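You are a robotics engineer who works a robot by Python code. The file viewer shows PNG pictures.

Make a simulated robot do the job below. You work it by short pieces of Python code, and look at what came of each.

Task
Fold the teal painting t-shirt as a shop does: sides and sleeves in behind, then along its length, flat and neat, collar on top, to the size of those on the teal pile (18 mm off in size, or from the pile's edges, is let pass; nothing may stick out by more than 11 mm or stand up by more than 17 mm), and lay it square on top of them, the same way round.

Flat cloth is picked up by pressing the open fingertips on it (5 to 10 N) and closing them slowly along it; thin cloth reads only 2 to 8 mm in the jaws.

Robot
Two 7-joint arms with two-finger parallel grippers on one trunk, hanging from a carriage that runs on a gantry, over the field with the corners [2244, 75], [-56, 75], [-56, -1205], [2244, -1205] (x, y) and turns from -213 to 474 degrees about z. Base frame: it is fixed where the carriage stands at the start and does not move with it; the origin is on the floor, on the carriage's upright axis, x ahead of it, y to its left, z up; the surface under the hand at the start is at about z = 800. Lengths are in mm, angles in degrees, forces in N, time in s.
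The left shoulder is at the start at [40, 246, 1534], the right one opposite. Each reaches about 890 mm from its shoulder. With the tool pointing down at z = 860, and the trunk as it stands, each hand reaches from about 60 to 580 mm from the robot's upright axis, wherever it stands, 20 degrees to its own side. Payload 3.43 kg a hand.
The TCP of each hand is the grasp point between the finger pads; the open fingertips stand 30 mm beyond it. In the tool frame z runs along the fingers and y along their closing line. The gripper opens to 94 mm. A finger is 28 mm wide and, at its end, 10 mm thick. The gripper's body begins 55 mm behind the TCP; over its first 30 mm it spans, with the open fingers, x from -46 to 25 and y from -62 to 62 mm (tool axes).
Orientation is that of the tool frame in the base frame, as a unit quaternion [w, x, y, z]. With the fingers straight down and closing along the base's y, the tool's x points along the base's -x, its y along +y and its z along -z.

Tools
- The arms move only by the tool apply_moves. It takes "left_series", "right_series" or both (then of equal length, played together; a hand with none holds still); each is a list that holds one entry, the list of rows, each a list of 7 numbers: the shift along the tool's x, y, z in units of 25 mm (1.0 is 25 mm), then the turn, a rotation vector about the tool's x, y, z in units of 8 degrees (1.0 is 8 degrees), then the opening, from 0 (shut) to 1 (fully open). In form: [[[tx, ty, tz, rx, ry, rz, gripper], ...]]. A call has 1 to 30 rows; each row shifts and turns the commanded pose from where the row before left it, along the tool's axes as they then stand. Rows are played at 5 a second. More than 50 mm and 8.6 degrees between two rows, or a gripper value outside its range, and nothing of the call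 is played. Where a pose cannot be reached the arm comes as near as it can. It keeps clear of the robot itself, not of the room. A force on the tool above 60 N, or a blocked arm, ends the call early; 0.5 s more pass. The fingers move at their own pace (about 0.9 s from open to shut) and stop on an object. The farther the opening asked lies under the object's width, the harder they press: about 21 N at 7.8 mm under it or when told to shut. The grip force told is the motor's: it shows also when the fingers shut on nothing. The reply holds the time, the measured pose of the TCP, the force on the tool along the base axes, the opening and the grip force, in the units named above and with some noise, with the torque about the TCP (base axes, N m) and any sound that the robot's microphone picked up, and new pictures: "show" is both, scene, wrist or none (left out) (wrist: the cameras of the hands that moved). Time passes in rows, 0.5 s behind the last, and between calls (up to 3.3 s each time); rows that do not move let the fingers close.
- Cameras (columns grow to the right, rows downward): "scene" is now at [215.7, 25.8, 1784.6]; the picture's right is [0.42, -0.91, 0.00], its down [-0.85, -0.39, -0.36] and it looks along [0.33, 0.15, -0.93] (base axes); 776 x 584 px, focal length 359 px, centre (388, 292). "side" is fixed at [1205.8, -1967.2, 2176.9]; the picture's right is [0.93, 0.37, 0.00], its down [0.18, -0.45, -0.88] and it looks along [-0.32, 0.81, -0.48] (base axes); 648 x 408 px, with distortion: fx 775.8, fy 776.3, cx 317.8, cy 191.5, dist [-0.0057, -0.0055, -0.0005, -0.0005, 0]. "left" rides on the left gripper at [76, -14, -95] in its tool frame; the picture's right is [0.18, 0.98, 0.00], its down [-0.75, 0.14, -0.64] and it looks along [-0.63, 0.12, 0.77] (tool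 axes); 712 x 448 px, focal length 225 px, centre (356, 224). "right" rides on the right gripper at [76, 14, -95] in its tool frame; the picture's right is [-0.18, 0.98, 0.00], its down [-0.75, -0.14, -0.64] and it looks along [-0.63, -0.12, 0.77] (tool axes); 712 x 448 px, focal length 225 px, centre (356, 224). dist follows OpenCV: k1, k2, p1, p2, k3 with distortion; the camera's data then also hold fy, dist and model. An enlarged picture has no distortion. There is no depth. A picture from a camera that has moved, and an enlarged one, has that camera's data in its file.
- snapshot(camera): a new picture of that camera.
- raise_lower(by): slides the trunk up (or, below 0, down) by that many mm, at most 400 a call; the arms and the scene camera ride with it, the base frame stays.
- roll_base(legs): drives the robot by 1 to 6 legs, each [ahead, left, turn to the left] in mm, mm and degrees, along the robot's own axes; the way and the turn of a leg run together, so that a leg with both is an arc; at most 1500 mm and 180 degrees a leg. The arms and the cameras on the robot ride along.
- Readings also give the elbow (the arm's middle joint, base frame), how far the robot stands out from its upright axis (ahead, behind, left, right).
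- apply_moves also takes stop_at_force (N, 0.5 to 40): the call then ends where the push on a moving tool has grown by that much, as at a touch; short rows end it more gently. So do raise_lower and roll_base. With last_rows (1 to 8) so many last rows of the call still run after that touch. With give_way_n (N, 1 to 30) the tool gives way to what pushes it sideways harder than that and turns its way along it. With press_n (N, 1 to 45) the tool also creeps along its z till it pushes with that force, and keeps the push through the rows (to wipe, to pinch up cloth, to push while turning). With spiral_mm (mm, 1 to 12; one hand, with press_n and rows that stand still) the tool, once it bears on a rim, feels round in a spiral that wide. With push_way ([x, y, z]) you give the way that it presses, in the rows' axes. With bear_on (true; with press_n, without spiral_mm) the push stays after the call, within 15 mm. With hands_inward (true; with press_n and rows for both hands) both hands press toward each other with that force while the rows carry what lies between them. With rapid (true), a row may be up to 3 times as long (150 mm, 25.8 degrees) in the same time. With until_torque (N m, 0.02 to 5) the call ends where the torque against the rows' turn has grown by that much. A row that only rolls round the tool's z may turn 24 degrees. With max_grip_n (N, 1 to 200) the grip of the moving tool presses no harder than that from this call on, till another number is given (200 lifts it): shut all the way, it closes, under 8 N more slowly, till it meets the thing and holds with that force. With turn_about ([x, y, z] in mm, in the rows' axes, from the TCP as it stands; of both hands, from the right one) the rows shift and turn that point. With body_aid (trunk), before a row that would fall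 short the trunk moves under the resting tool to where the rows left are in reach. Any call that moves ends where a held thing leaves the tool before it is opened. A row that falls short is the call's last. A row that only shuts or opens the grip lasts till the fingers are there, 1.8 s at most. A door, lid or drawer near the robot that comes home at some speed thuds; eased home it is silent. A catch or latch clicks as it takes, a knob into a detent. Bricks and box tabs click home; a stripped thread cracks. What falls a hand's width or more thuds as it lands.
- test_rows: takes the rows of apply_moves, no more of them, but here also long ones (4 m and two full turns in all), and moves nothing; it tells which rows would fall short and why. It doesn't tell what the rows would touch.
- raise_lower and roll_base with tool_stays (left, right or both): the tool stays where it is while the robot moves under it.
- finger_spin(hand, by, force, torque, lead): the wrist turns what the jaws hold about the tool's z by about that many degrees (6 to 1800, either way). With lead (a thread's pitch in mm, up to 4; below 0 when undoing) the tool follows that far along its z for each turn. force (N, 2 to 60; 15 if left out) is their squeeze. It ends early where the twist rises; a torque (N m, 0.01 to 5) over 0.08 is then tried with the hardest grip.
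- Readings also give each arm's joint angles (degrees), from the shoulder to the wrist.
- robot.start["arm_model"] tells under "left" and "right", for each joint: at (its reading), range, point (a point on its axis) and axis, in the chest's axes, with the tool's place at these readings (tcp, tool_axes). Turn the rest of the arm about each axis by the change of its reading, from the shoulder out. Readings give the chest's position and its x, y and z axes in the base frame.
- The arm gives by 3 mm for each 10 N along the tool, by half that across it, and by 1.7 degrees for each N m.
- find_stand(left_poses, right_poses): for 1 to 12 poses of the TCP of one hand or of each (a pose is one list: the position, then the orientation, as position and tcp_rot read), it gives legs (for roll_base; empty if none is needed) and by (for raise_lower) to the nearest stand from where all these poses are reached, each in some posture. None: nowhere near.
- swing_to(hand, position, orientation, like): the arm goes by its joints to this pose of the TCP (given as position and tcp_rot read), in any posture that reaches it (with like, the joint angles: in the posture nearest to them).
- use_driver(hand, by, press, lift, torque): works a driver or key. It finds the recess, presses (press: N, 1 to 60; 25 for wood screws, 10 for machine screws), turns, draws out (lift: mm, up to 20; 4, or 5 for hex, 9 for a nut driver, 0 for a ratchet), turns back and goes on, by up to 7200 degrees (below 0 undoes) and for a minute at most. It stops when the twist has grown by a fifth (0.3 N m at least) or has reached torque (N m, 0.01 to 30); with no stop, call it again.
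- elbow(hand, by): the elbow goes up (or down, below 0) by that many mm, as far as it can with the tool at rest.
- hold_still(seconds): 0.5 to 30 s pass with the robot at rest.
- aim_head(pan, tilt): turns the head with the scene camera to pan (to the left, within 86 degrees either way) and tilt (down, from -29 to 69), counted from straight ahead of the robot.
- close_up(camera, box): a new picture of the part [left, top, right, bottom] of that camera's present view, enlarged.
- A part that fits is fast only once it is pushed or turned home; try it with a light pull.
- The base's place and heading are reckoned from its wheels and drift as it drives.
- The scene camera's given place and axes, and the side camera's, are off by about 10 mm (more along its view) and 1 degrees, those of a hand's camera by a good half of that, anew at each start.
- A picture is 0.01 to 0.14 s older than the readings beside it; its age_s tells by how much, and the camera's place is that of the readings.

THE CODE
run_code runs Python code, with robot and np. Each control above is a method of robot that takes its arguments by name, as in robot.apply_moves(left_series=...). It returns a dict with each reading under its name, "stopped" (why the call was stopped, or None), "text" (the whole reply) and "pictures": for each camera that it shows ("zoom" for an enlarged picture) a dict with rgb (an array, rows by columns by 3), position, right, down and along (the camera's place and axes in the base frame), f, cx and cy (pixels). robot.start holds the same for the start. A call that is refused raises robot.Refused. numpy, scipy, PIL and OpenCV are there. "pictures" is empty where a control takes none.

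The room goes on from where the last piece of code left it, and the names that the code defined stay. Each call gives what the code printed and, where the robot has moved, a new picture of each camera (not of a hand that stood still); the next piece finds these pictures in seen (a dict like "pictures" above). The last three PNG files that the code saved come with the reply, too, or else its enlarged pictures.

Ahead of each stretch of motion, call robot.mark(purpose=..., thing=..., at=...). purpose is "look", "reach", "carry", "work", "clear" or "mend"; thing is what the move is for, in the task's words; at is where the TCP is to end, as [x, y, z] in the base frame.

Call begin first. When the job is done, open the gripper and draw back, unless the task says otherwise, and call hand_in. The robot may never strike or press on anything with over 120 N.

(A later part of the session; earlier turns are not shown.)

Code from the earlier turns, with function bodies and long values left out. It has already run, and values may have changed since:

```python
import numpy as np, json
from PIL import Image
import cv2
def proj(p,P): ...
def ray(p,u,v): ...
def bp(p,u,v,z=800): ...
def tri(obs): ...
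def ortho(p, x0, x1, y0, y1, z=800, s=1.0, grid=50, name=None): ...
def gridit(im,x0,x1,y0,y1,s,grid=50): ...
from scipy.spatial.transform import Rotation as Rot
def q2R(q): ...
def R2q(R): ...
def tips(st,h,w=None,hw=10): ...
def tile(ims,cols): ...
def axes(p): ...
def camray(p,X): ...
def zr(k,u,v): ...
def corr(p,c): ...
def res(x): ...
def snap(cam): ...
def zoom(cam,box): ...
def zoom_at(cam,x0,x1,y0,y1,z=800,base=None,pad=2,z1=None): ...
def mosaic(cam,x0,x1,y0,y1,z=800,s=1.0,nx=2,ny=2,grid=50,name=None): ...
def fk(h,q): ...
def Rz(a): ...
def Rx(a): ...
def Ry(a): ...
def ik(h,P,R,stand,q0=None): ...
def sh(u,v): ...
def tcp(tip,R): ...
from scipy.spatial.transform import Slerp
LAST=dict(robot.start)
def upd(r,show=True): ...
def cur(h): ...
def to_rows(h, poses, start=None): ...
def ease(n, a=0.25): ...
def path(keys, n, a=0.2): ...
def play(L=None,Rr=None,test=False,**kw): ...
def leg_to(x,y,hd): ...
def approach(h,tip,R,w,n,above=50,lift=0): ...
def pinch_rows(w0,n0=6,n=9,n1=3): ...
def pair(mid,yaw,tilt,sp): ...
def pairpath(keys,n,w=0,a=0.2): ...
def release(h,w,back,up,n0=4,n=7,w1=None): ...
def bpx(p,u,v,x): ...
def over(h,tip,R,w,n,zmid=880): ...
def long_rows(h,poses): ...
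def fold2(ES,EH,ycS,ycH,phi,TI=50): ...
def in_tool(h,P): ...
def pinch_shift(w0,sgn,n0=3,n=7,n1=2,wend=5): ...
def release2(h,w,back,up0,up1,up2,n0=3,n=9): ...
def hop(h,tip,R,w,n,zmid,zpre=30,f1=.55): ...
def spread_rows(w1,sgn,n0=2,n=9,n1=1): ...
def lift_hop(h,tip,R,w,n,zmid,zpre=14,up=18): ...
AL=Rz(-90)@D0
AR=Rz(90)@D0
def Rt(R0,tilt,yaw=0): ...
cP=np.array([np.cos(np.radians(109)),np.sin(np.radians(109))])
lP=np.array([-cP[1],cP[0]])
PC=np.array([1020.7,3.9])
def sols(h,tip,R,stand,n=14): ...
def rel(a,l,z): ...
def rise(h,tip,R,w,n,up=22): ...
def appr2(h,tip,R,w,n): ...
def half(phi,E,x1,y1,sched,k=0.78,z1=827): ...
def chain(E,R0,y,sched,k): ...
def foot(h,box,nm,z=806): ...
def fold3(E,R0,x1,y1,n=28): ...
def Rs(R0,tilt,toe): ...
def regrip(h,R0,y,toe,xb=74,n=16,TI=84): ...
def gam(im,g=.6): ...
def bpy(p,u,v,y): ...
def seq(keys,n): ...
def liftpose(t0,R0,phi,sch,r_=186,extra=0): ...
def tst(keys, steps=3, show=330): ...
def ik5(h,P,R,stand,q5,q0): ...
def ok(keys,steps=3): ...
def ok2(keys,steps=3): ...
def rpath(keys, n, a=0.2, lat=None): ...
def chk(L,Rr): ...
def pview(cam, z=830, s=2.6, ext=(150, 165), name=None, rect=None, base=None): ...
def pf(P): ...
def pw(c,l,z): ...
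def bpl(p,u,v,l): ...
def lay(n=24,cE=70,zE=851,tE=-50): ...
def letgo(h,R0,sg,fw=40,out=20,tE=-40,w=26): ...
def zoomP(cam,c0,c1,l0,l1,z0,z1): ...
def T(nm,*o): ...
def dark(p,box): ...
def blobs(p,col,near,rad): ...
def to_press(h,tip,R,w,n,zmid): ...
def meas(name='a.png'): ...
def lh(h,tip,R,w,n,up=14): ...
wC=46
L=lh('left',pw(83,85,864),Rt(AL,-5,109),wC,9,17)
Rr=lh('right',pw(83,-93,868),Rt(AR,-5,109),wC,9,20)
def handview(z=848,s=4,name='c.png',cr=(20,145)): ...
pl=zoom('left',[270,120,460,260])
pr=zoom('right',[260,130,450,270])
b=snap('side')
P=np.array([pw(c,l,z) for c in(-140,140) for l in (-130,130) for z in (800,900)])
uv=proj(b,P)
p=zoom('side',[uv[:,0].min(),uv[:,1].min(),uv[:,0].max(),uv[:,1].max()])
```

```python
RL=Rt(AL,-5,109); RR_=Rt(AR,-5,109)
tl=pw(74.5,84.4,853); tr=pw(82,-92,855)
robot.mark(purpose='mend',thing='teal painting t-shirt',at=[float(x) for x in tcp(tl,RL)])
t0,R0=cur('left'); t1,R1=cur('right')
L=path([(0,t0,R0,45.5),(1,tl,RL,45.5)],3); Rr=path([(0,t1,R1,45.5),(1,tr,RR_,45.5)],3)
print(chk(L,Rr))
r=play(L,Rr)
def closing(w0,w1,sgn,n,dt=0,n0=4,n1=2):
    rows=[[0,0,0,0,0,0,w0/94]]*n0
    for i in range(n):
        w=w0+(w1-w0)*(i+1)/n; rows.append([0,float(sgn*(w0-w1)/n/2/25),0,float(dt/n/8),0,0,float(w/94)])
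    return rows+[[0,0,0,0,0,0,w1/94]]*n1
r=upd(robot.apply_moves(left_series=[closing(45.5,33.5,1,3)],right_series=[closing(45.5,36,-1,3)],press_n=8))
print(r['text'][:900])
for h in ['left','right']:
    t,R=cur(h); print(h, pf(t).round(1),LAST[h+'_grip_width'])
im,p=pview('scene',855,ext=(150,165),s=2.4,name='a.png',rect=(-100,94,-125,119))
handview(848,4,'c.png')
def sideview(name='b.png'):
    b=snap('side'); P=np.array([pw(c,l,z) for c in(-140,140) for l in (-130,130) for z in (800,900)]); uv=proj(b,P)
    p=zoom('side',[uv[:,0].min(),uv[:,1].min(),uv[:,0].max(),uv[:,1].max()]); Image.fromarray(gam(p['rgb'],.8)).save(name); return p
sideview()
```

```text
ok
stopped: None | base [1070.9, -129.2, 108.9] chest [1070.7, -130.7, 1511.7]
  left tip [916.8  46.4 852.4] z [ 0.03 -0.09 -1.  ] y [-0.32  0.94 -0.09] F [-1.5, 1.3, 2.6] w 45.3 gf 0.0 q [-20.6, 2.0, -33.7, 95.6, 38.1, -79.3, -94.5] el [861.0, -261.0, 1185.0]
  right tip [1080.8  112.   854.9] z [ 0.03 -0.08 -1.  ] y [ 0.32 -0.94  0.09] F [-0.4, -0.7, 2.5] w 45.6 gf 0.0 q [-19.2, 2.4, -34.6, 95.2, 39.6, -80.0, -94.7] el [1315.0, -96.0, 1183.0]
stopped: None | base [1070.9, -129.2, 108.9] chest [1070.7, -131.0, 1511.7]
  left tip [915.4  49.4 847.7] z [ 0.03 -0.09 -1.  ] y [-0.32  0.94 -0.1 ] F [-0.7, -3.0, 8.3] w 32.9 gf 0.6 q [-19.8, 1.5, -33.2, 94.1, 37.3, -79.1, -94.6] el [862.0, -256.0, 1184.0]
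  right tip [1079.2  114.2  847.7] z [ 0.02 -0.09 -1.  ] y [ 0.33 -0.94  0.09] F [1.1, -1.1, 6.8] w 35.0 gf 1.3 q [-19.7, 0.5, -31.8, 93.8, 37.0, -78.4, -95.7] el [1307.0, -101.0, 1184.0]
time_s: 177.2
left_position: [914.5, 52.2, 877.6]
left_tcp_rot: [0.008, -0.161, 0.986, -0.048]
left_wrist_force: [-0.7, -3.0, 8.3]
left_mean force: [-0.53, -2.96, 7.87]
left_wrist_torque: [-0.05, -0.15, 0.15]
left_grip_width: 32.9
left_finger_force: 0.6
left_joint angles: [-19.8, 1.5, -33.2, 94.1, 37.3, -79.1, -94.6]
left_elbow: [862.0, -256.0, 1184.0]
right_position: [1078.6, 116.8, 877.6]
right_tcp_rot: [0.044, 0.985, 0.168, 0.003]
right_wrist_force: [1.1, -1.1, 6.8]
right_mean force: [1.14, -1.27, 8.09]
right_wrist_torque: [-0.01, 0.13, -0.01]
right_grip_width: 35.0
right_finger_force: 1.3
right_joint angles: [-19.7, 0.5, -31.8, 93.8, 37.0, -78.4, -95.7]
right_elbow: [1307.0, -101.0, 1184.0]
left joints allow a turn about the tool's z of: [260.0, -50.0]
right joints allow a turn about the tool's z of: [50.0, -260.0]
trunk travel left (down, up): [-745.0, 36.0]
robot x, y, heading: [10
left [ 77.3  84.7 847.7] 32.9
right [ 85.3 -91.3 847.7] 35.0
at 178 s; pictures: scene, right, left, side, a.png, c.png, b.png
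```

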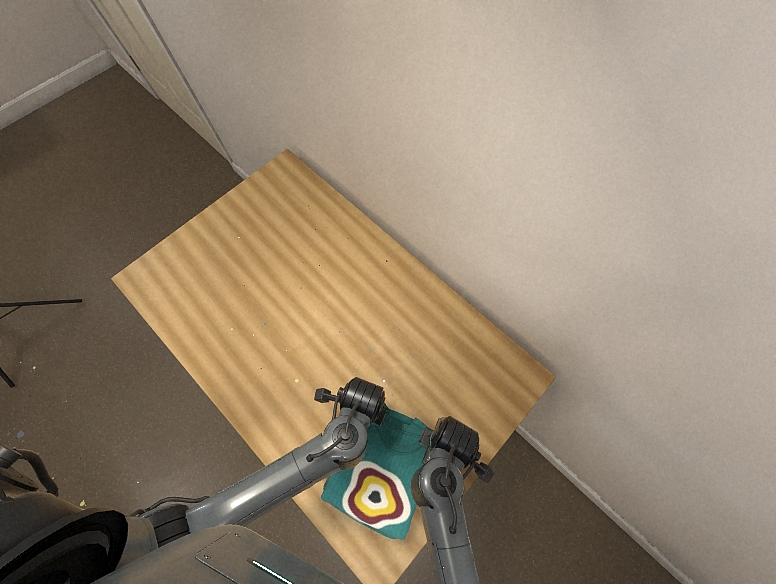

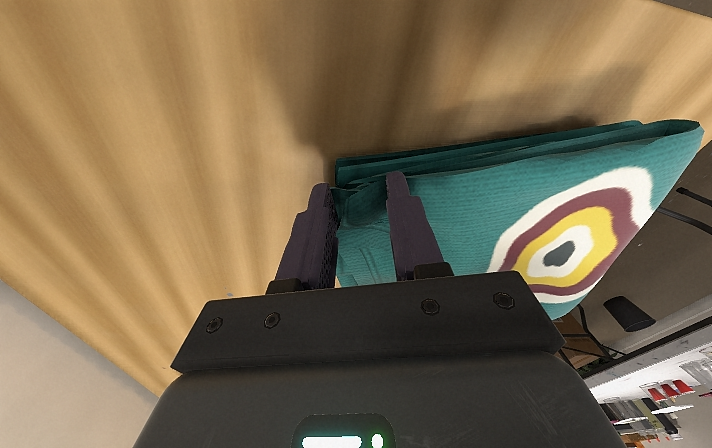

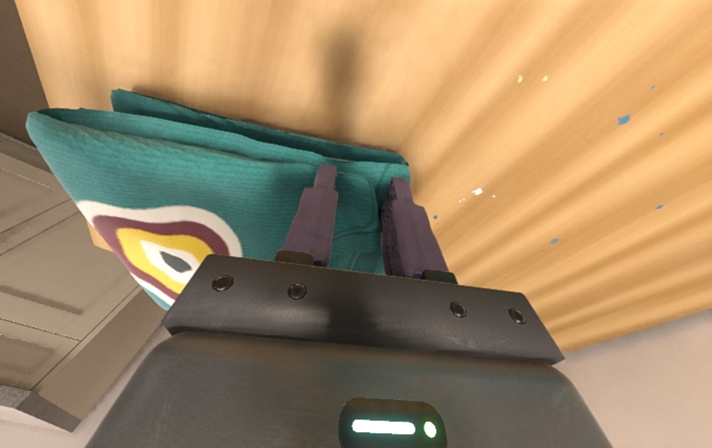

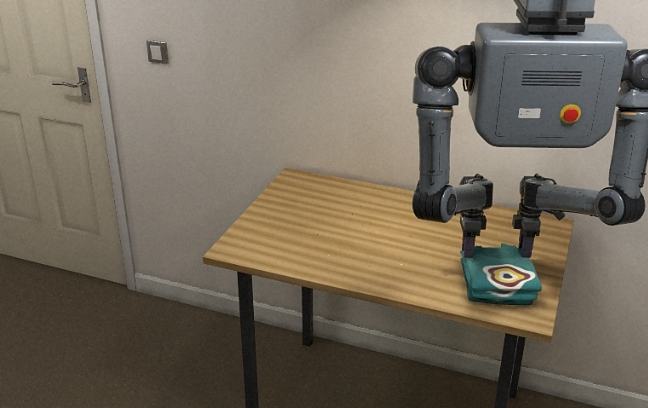

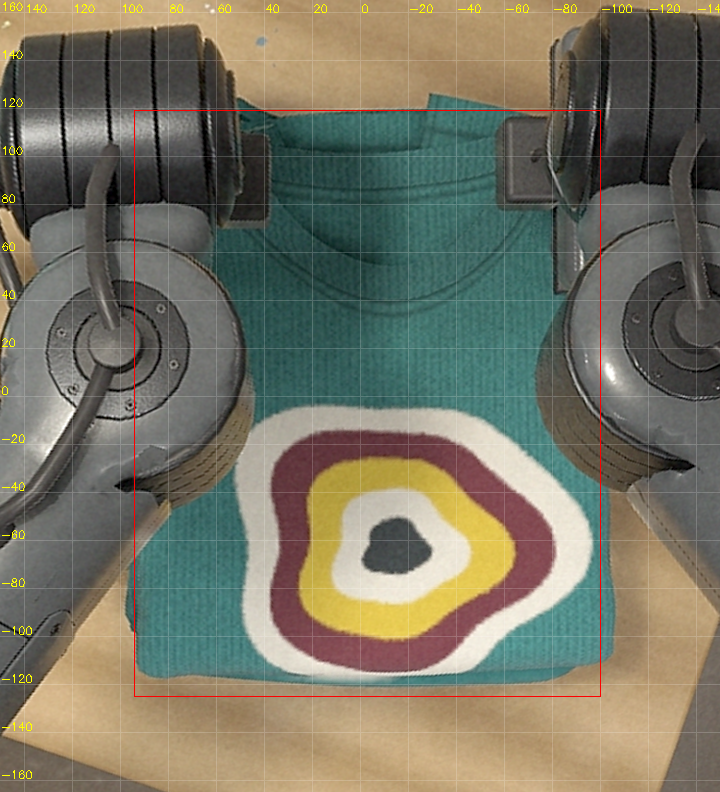

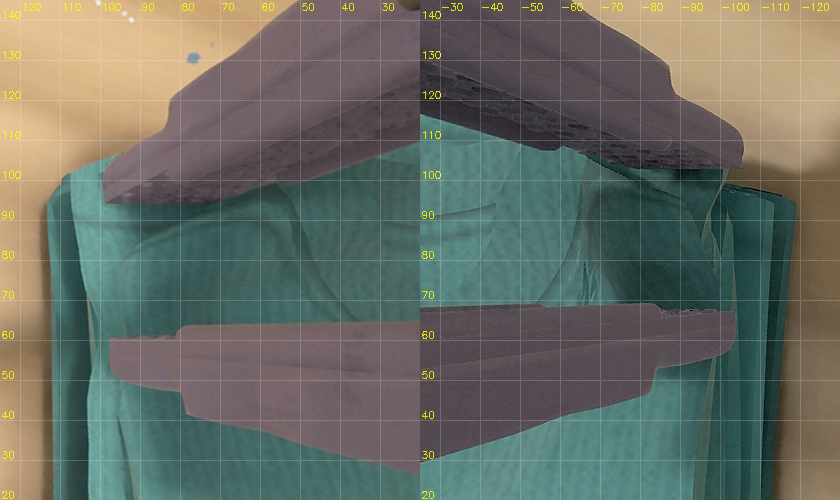

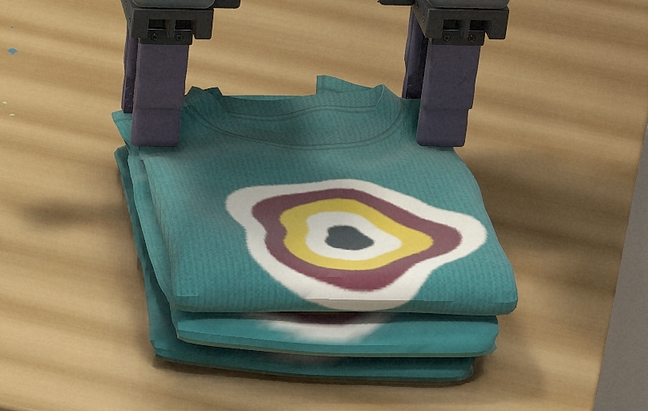

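```python
pl=zoom('left',[290,130,440,260]); pr=zoom('right',[290,135,440,265])
Image.fromarray(gam(pl['rgb'],.6)).save('a.png'); Image.fromarray(gam(pr['rgb'],.6)).save('b.png')
b=snap('side'); P=np.array([pw(c,l,z) for c in(40,140) for l in (-120,120) for z in (830,880)]); uv=proj(b,P)
p=zoom('side',[uv[:,0].min(),uv[:,1].min(),uv[:,0].max(),uv[:,1].max()]); Image.fromarray(gam(p['rgb'],.7)).save('c.png')
```

```text
at 179 s; pictures: a.png, b.png, c.png
```

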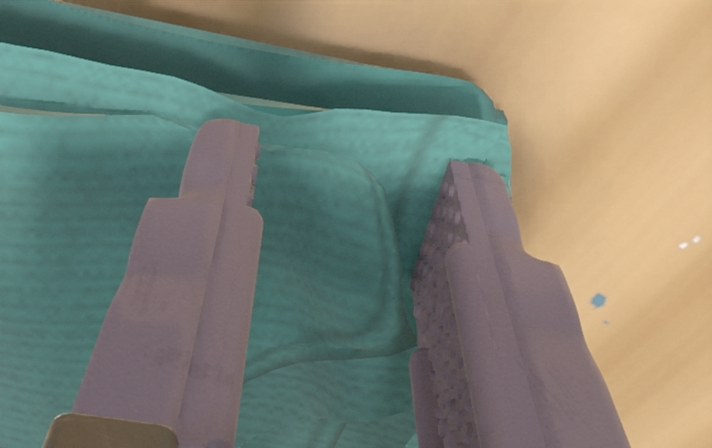

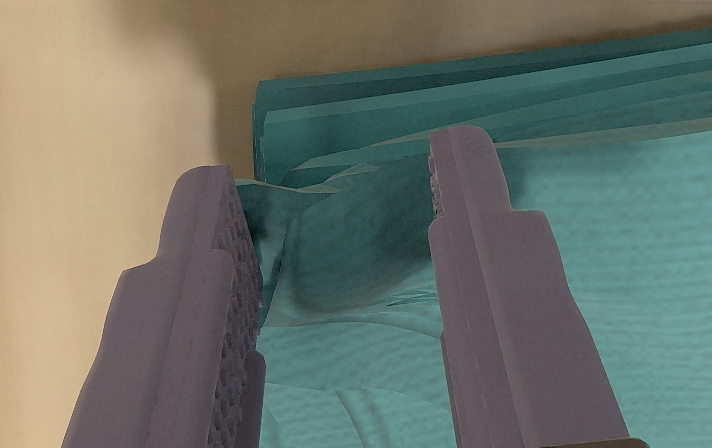

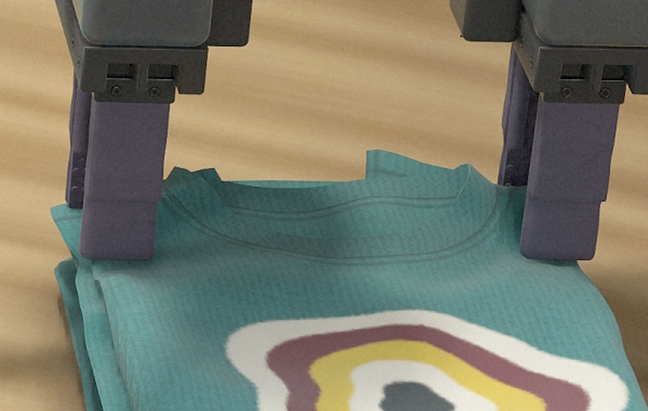

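```python
ps=zoomP('scene',70,140,-75,70,850,860); pd=zoomP('side',70,140,-75,70,840,875)
Image.fromarray(gam(ps['rgb'],.65)).save('a.png'); Image.fromarray(gam(pd['rgb'],.65)).save('b.png')
pl=zoom('left',[320,190,440,290]); pr=zoom('right',[300,200,420,300])
Image.fromarray(np.hstack([gam(pl['rgb'],.6),gam(pr['rgb'],.6)])).save('c.png')
print(ps['rgb'].shape,pd['rgb'].shape,pl['rgb'].shape)
```

```text
(584, 776, 3) (411, 648, 3) (448, 712, 3)
at 179 s; pictures: a.png, b.png, c.png
```

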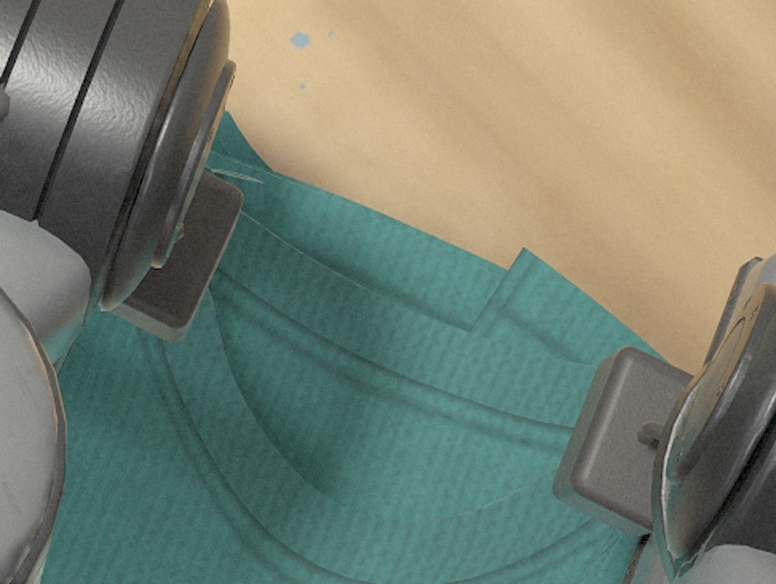

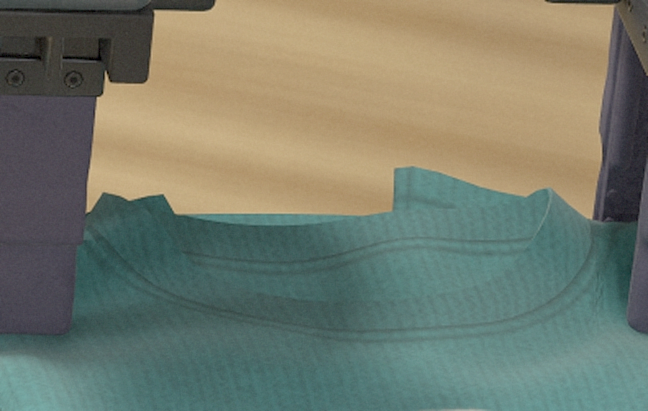

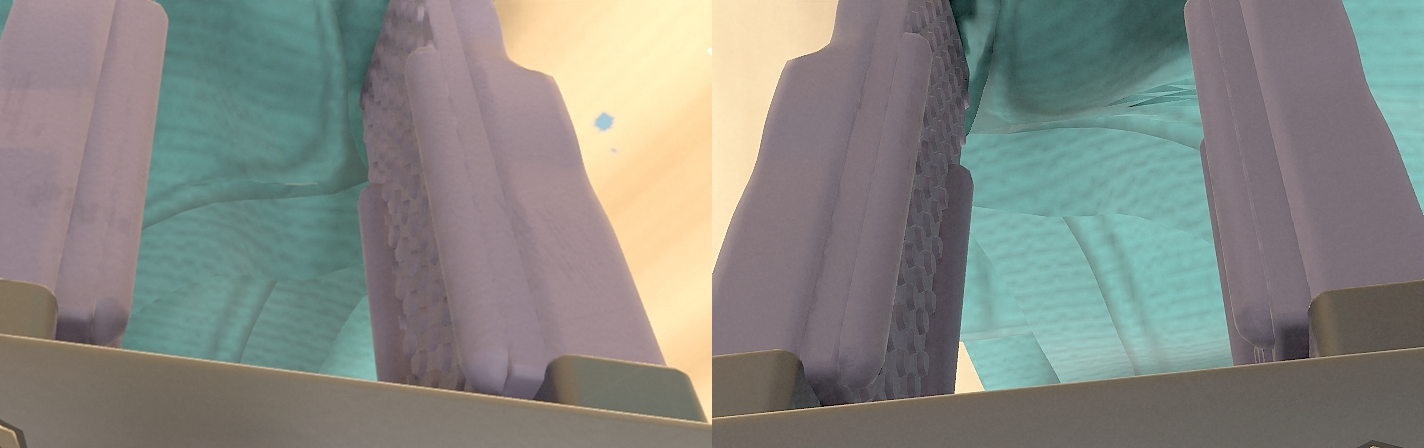

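```python
X,e=tri([(ps,525,247),(pd,395,168)]); print('flap',pf(X).round(1),np.round(e,1))
X,e=tri([(ps,262,180),(pd,164,194)]); print('L tip?',pf(X).round(1),np.round(e,1))
X,e=tri([(ps,227,111),(pd,105,193)]); print('L tip2?',pf(X).round(1),np.round(e,1))
for z in (850,860,870,880): print(z,'Ltip',pf(bp(pd,164,194,z)).round(0),'Ltip2',pf(bp(pd,105,193,z)).round(0),'Rtip',pf(bp(pd,548,188,z)).round(0),'neck',pf(bp(pd,280,225,z)).round(0),'hem',pf(bp(pd,280,214,z)).round(0))
for z in (840,850,860): print(z,'scene hem',pf(bp(ps,390,217,z)).round(0),'neck',pf(bp(ps,380,292,z)).round(0),'pile tip',pf(bp(ps,227,111,z)).round(0))
```

```text
flap [127.  -27.9 855.7] [1.4 1.4]
L tip? [113.8  36.6 854.4] [0.7 0.7]
L tip2? [125.2  50.8 847.1] [0.1 0.1]
850 Ltip [121.  36. 850.] Ltip2 [121.  52. 850.] Rtip [127. -68. 850.] neck [107.   7. 850.] hem [112.   6. 850.]
860 Ltip [105.  39. 860.] Ltip2 [105.  55. 860.] Rtip [112. -64. 860.] neck [ 91.  10. 860.] hem [ 97.  10. 860.]
870 Ltip [ 90.  42. 870.] Ltip2 [ 90.  58. 870.] Rtip [ 96. -60. 870.] neck [ 76.  14. 870.] hem [ 81.  13. 870.]
880 Ltip [ 75.  46. 880.] Ltip2 [ 74.  61. 880.] Rtip [ 81. -56. 880.] neck [ 61.  17. 880.] hem [ 66.  16. 880.]
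840 scene hem [120.   3. 840.] neck [103.  -2. 840.] pile tip [126.  51. 840.]
850 scene hem [119.   4. 850.] neck [102.  -1. 850.] pile tip [125.  51. 850.]
860 scene hem [119.   4. 860.] neck [102.  -1. 860.] pile tip [124.  50. 860.]
at 179 s; pictures: none, as the robot has not moved
```

```python
def fingers(h):
    t,R=cur(h); w=LAST[h+'_grip_width']; s=1 if h=='left' else -1
    return pf(t+s*R[:,1]*(w/2+5)).round(1), pf(t-s*R[:,1]*(w/2+5)).round(1)
for h in ('left','right'): print(h,fingers(h))
def tilt_rows(sgn,dt,w,n=3,n1=5,fw=0):
    return [[0,float(sgn*(30*np.sin(np.radians(dt))+fw)/n/25),0,float(sgn*dt/n/8),0,0,w/94]]*n+[[0,0,0,0,0,0,w/94]]*n1
r=upd(robot.apply_moves(left_series=[tilt_rows(1,3.5,33.5,fw=1.5)],right_series=[tilt_rows(-1,3.5,36,fw=1.5)],press_n=9,bear_on=True))
for h in ('left','right'): print(h,fingers(h),LAST[h+'_mean force'],LAST[h+'_wrist_torque'])
im,p=pview('scene',855,ext=(150,165),s=2.4,name='a.png',rect=(-100,94,-125,119))
pl=zoom('left',[290,130,440,260]); pr=zoom('right',[290,135,440,265])
Image.fromarray(np.hstack([gam(pl['rgb'],.6),gam(pr['rgb'],.6)])).save('c.png')
```

```text
left (array([ 98.7,  84.5, 845.7]), array([ 56. ,  84.9, 849.8]))
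right (array([107.7, -91.1, 845.7]), array([ 62.9, -91.4, 849.7]))
stopped: None | base [1070.9, -129.2, 108.9] chest [1070.7, -130.9, 1511.7]
  left tip [914.9  52.  848.5] z [ 0.05 -0.14 -0.99] y [-0.32  0.94 -0.15] F [-0.1, -5.1, 10.4] w 31.9 gf 0.0 q [-18.1, 0.7, -32.4, 92.6, 36.7, -82.7, -94.7] el [863.0, -245.0, 1181.0]
  right tip [1078.5  117.   847.6] z [ 0.04 -0.14 -0.99] y [ 0.32 -0.94  0.14] F [1.3, -1.2, 7.6] w 35.6 gf 0.1 q [-17.4, 0.1, -31.5, 91.8, 36.8, -82.4, -95.3] el [1300.0, -89.0, 1180.0]
left (array([100.6,  84.2, 845.4]), array([ 59.2,  84.5, 851.7])) [-0.2, -5.3, 10.38] [0.26, -0.07, 0.02]
right (array([110.7, -91.4, 844.3]), array([ 65.6, -91.5, 850.9])) [1.34, -1.82, 9.18] [0.22, 0.45, -0.09]
at 181 s; pictures: scene, right, left, side, a.png, c.png
```

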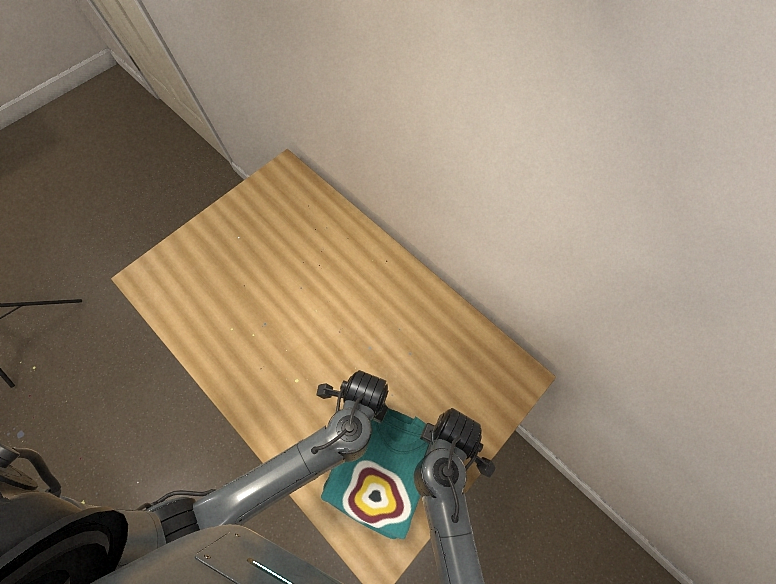

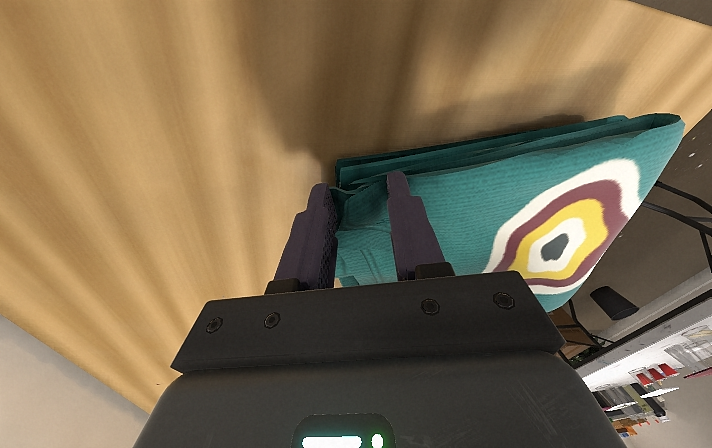

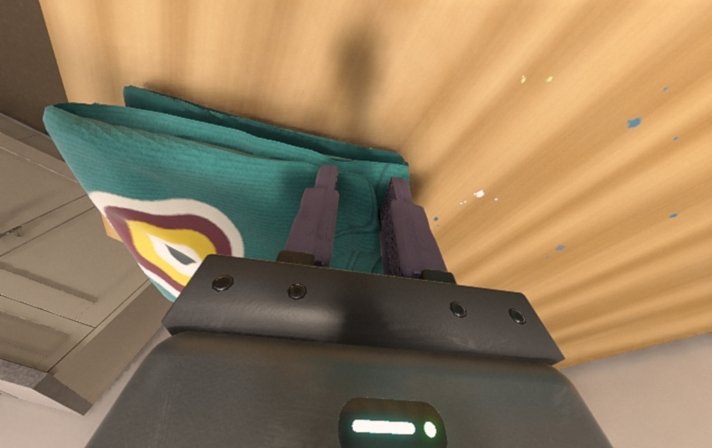

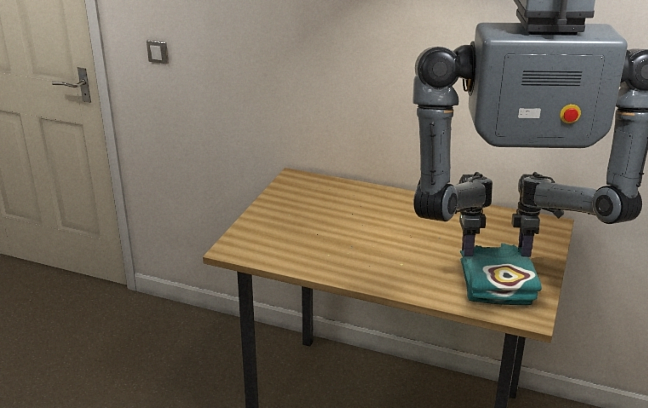

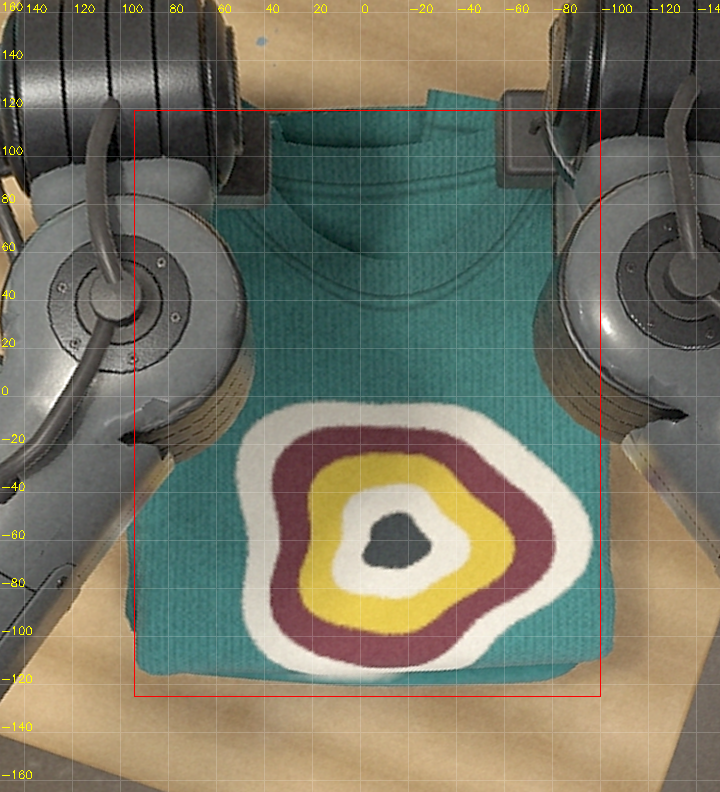

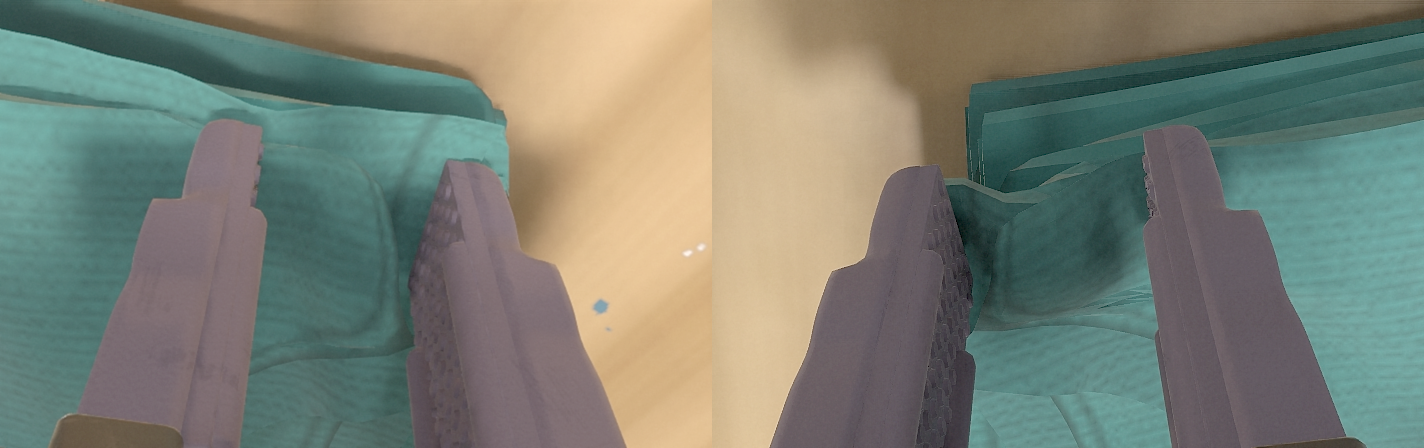

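```python
def Rx_(d): return Rot.from_euler('x',d,degrees=True).as_matrix()
def close_poses(h,w1,dz,n,pre=2,hold=2,post=2,fw=0):
    t,R=cur(h); w0=LAST[h+'_grip_width']; s=1 if h=='left' else -1
    O=t+s*R[:,1]*(w0/2+5); a0=np.degrees(np.arcsin(-s*R[2,1])); out=[]
    def pose(w,a,f=0):
        Rn=R@Rx_(s*(a-a0)); return (O+f*np.array([*cP,0])-s*Rn[:,1]*(w/2+5),Rn,w)
    ang=lambda w:np.degrees(np.arcsin(dz/(w+10)))
    for i in range(pre): out.append(pose(w0,a0+(ang(w0)-a0)*(i+1)/pre))
    out+=[pose(w0,ang(w0))]*hold
    for i in range(n):
        w=w0+(w1-w0)*(i+1)/n; out.append(pose(w,ang(w),fw*(i+1)/n))
    return out+[out[-1]]*post
L=close_poses('left',18.5,3.2,4); Rr=close_poses('right',22.5,4.6,4)
print(pf(L[-1][0]),pf(Rr[-1][0]),chk(L,Rr))
robot.mark(purpose='mend',thing='teal painting t-shirt',at=[float(x) for x in tcp(L[-1][0],L[-1][1])])
r=play(L,Rr,press_n=10)
for h in ('left','right'): print(h,fingers(h),LAST[h+'_wrist_force'],LAST[h+'_grip_width'],LAST[h+'_finger_force'])
im,p=pview('scene',855,ext=(150,165),s=2.4,name='a.png',rect=(-100,94,-125,119))
sideview()
pl=zoom('left',[290,130,440,260]); pr=zoom('right',[290,135,440,265])
Image.fromarray(np.hstack([gam(pl['rgb'],.6),gam(pr['rgb'],.6)])).save('c.png')
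```

```text
[ 86.4  84.3 847. ] [ 94.6 -91.5 846.6] ok
stopped: stopped in row 10 (right hand): the held thing left the tool; the commanded pose is now the measured one | base [1070.9, -129.1, 108.9] chest [1070.7, -130.6, 1511.3]
  left tip [913.4  57.5 848.3] z [ 0.04 -0.11 -0.99] y [-0.32  0.94 -0.12] F [0.1, -1.2, 3.4] w 18.6 gf 1.2 q [-18.4, 1.0, -32.6, 93.1, 36.3, -80.9, -94.2] el [862.0, -247.0, 1181.0]
  right tip [1076.7  121.4  848. ] z [ 0.04 -0.14 -0.99] y [ 0.32 -0.94  0.15] F [-0.5, -0.5, 4.3] w 22.0 gf 1.5 q [-16.9, -0.5, -30.6, 91.5, 35.9, -83.0, -95.3] el [1296.0, -87.0, 1179.0]
left (array([ 99.8,  84. , 846.6]), array([ 71.4,  84.1, 850. ])) [0.1, -1.2, 3.4] 18.6 1.2
right (array([108.6, -91.2, 845.6]), array([ 77. , -91.2, 850.4])) [-0.5, -0.5, 4.3] 22.0 1.5
at 184 s; pictures: scene, right, left, side, a.png, b.png, c.png
```

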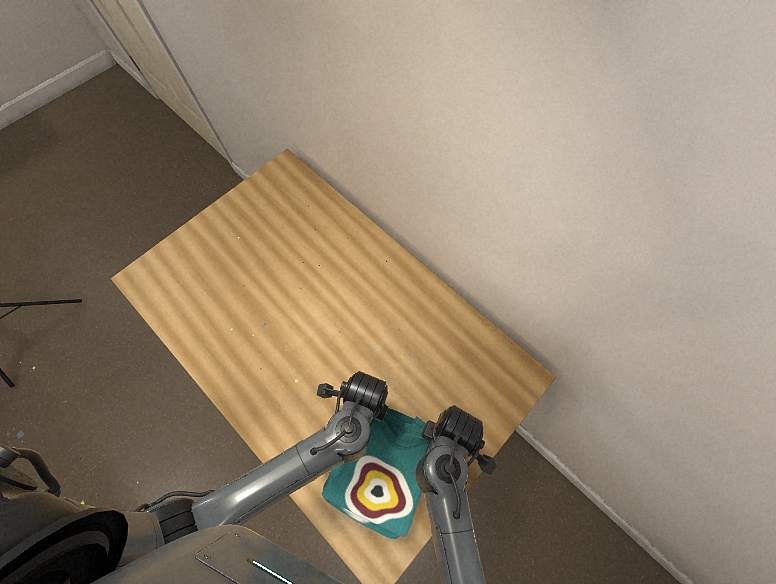

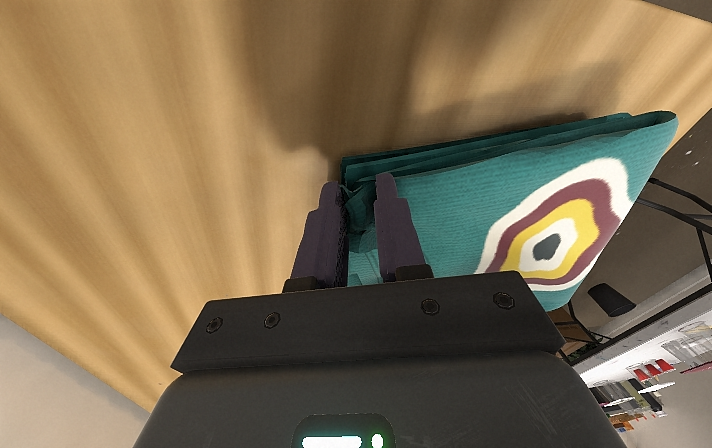

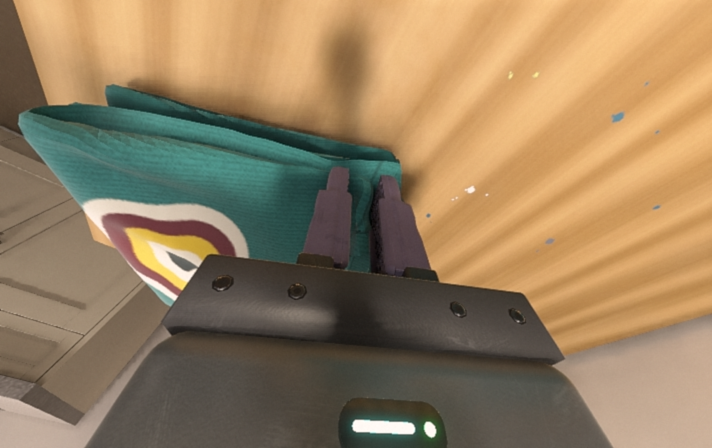

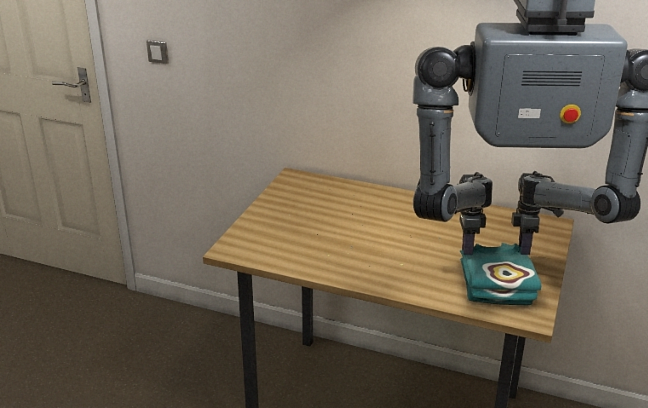

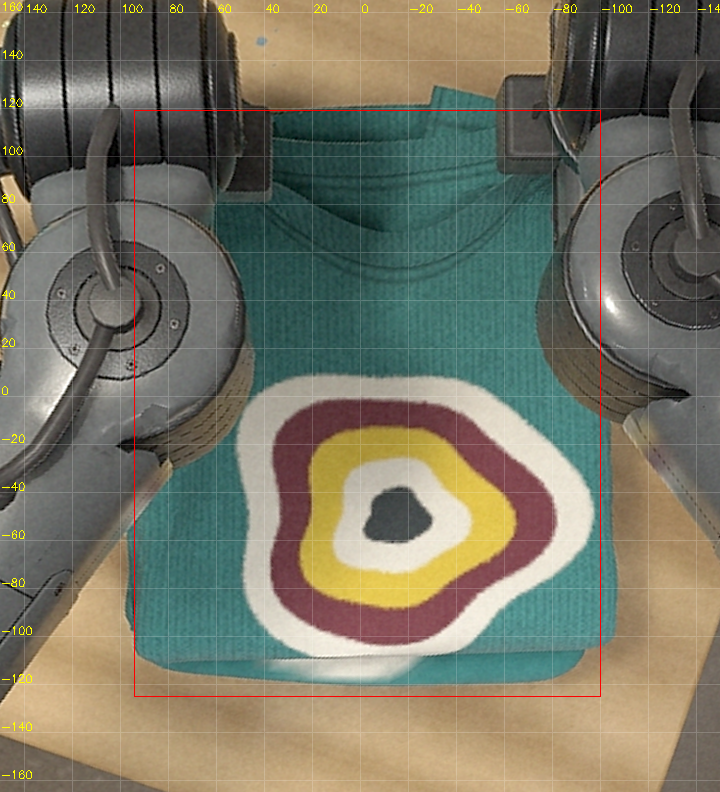

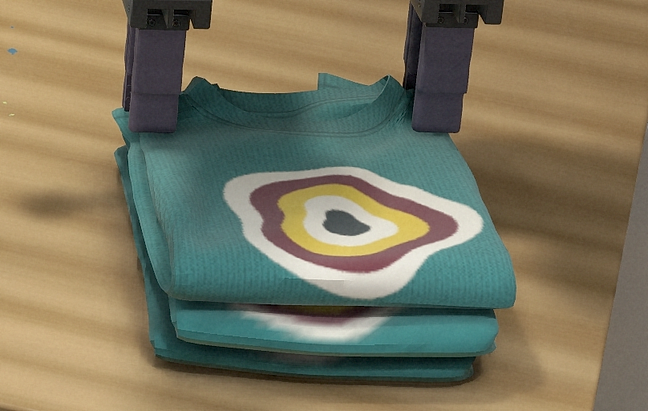

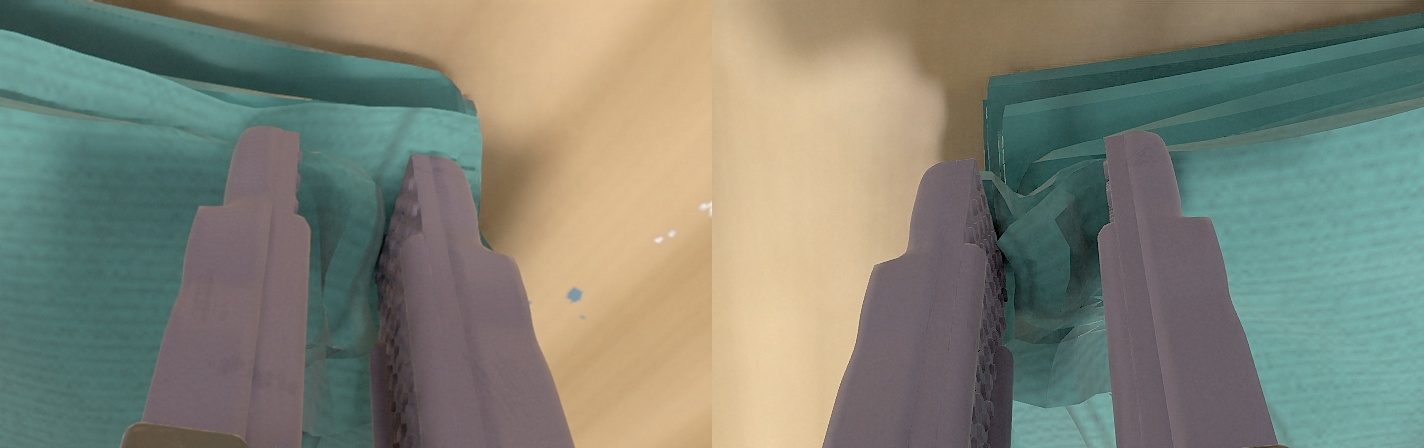

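```python
t0,R0=cur('left'); t1,R1=cur('right')
RL=Rt(AL,-6,109+15); RR_=Rt(AR,-6,109)
tl=pw(95,84,870); tr=pw(104,-90,872)
up=np.array([0,0,1.])
L=path([(0,t0,R0,18.6),(0.45,t0+13*up,R0,23),(1,tl,RL,22)],6); Rr=path([(0,t1,R1,22),(0.45,t1+14*up,R1,26),(1,tr,RR_,25)],6)
print(chk(L,Rr))
robot.mark(purpose='mend',thing='teal painting t-shirt',at=[float(x) for x in tcp(tl,RL)])
r=play(L,Rr)
for h in ('left','right'): print(h,fingers(h),LAST[h+'_wrist_force'],LAST[h+'_grip_width'],LAST[h+'_finger_force'])
im,p=pview('scene',855,ext=(150,165),s=2.4,name='a.png',rect=(-100,94,-125,119))
sideview(); handview(848,4,'c.png')
```

```text
ok
stopped: None | base [1070.9, -129.2, 108.9] chest [1070.7, -130.7, 1511.7]
  left tip [909.5  67.1 868.8] z [ 0.06 -0.08 -0.99] y [-0.56  0.82 -0.1 ] F [0.0, -0.8, 0.1] w 23.2 gf 0.1 q [-18.3, 0.5, -32.6, 96.4, 43.2, -82.6, -85.9] el [864.0, -246.0, 1182.0]
  right tip [1071.5  132.1  871.5] z [ 0.03 -0.1  -0.99] y [ 0.32 -0.94  0.11] F [-0.1, -0.2, 1.0] w 26.4 gf 0.1 q [-15.5, 3.2, -35.3, 95.9, 38.2, -85.2, -92.7] el [1313.0, -75.0, 1178.0]
left (array([111.9,  88.9, 867.1]), array([ 80. ,  80.2, 870.4])) [0.0, -0.8, 0.1] 23.2 0.1
right (array([122.8, -89.8, 869.5]), array([ 86.6, -89.8, 873.4])) [-0.1, -0.2, 1.0] 26.4 0.1
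at 185 s; pictures: scene, right, left, side, a.png, b.png, c.png
```

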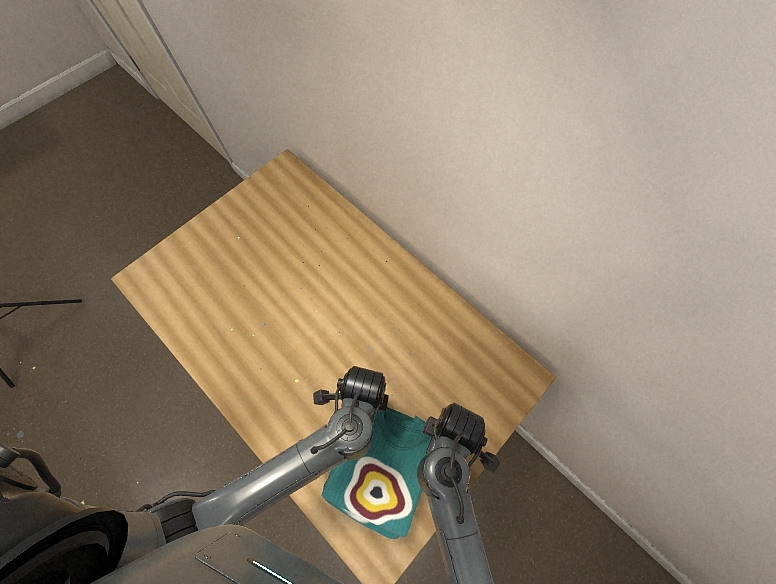

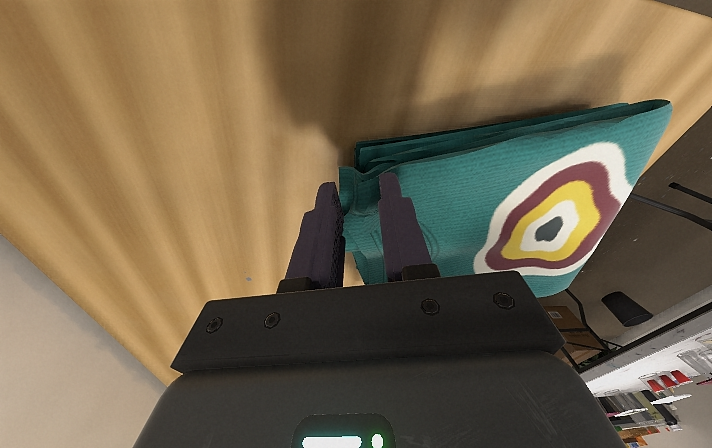

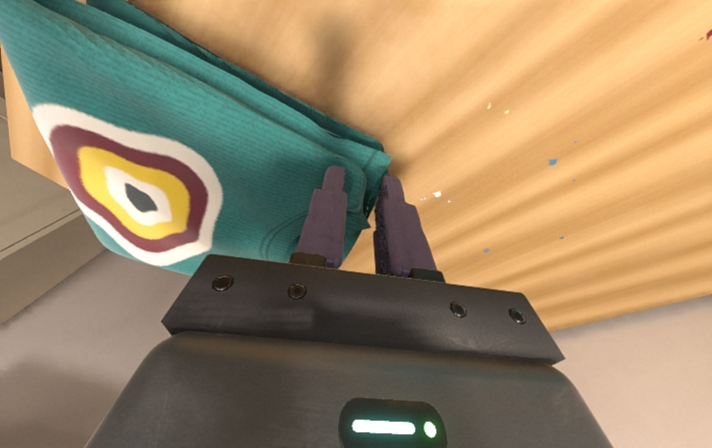

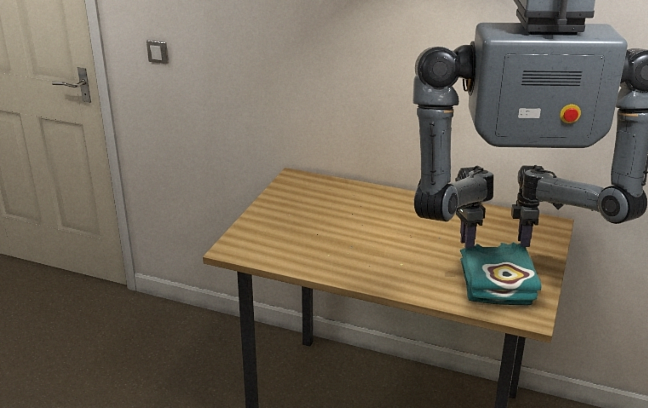

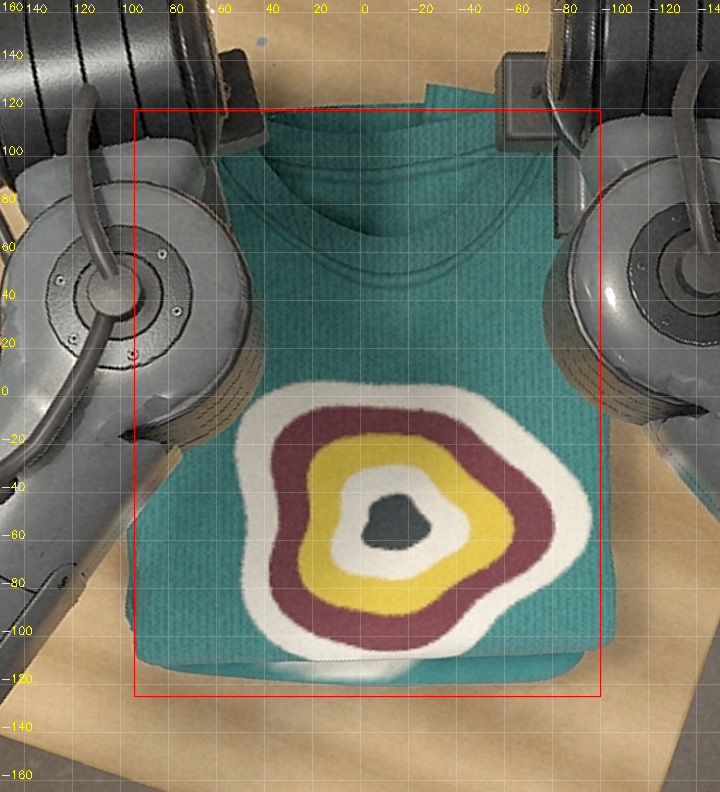

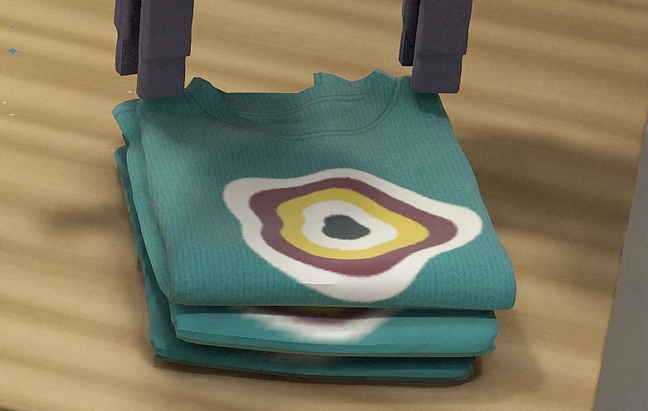

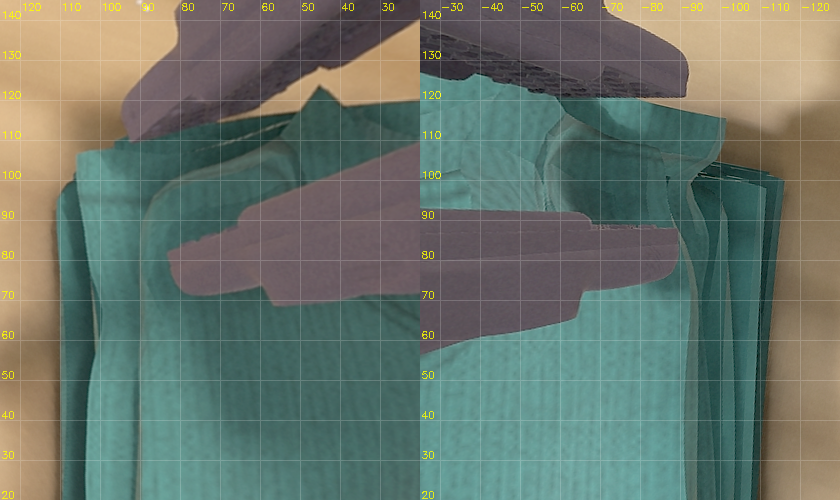

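```python
pl=zoom('left',[300,120,420,240]); pr=zoom('right',[300,135,420,260])
pd=zoomP('side',50,140,-115,115,830,880)
Image.fromarray(gam(pl['rgb'],.6)).save('a.png'); Image.fromarray(gam(pr['rgb'],.6)).save('b.png'); Image.fromarray(gam(pd['rgb'],.65)).resize((pd['rgb'].shape[1]*2,pd['rgb'].shape[0]*2),Image.BICUBIC).save('c.png')
print(pf(pl['position']),pf(pr['position']),pf(pd['position']),pf(snap('scene')['position']))
```

```text
[ 73.7 155.5 994.2] [ 105.2 -168.   995.5] [-1926.6   468.2  2178.9] [  71.6   22.6 1746.9]
at 185 s; pictures: a.png, b.png, c.png
```

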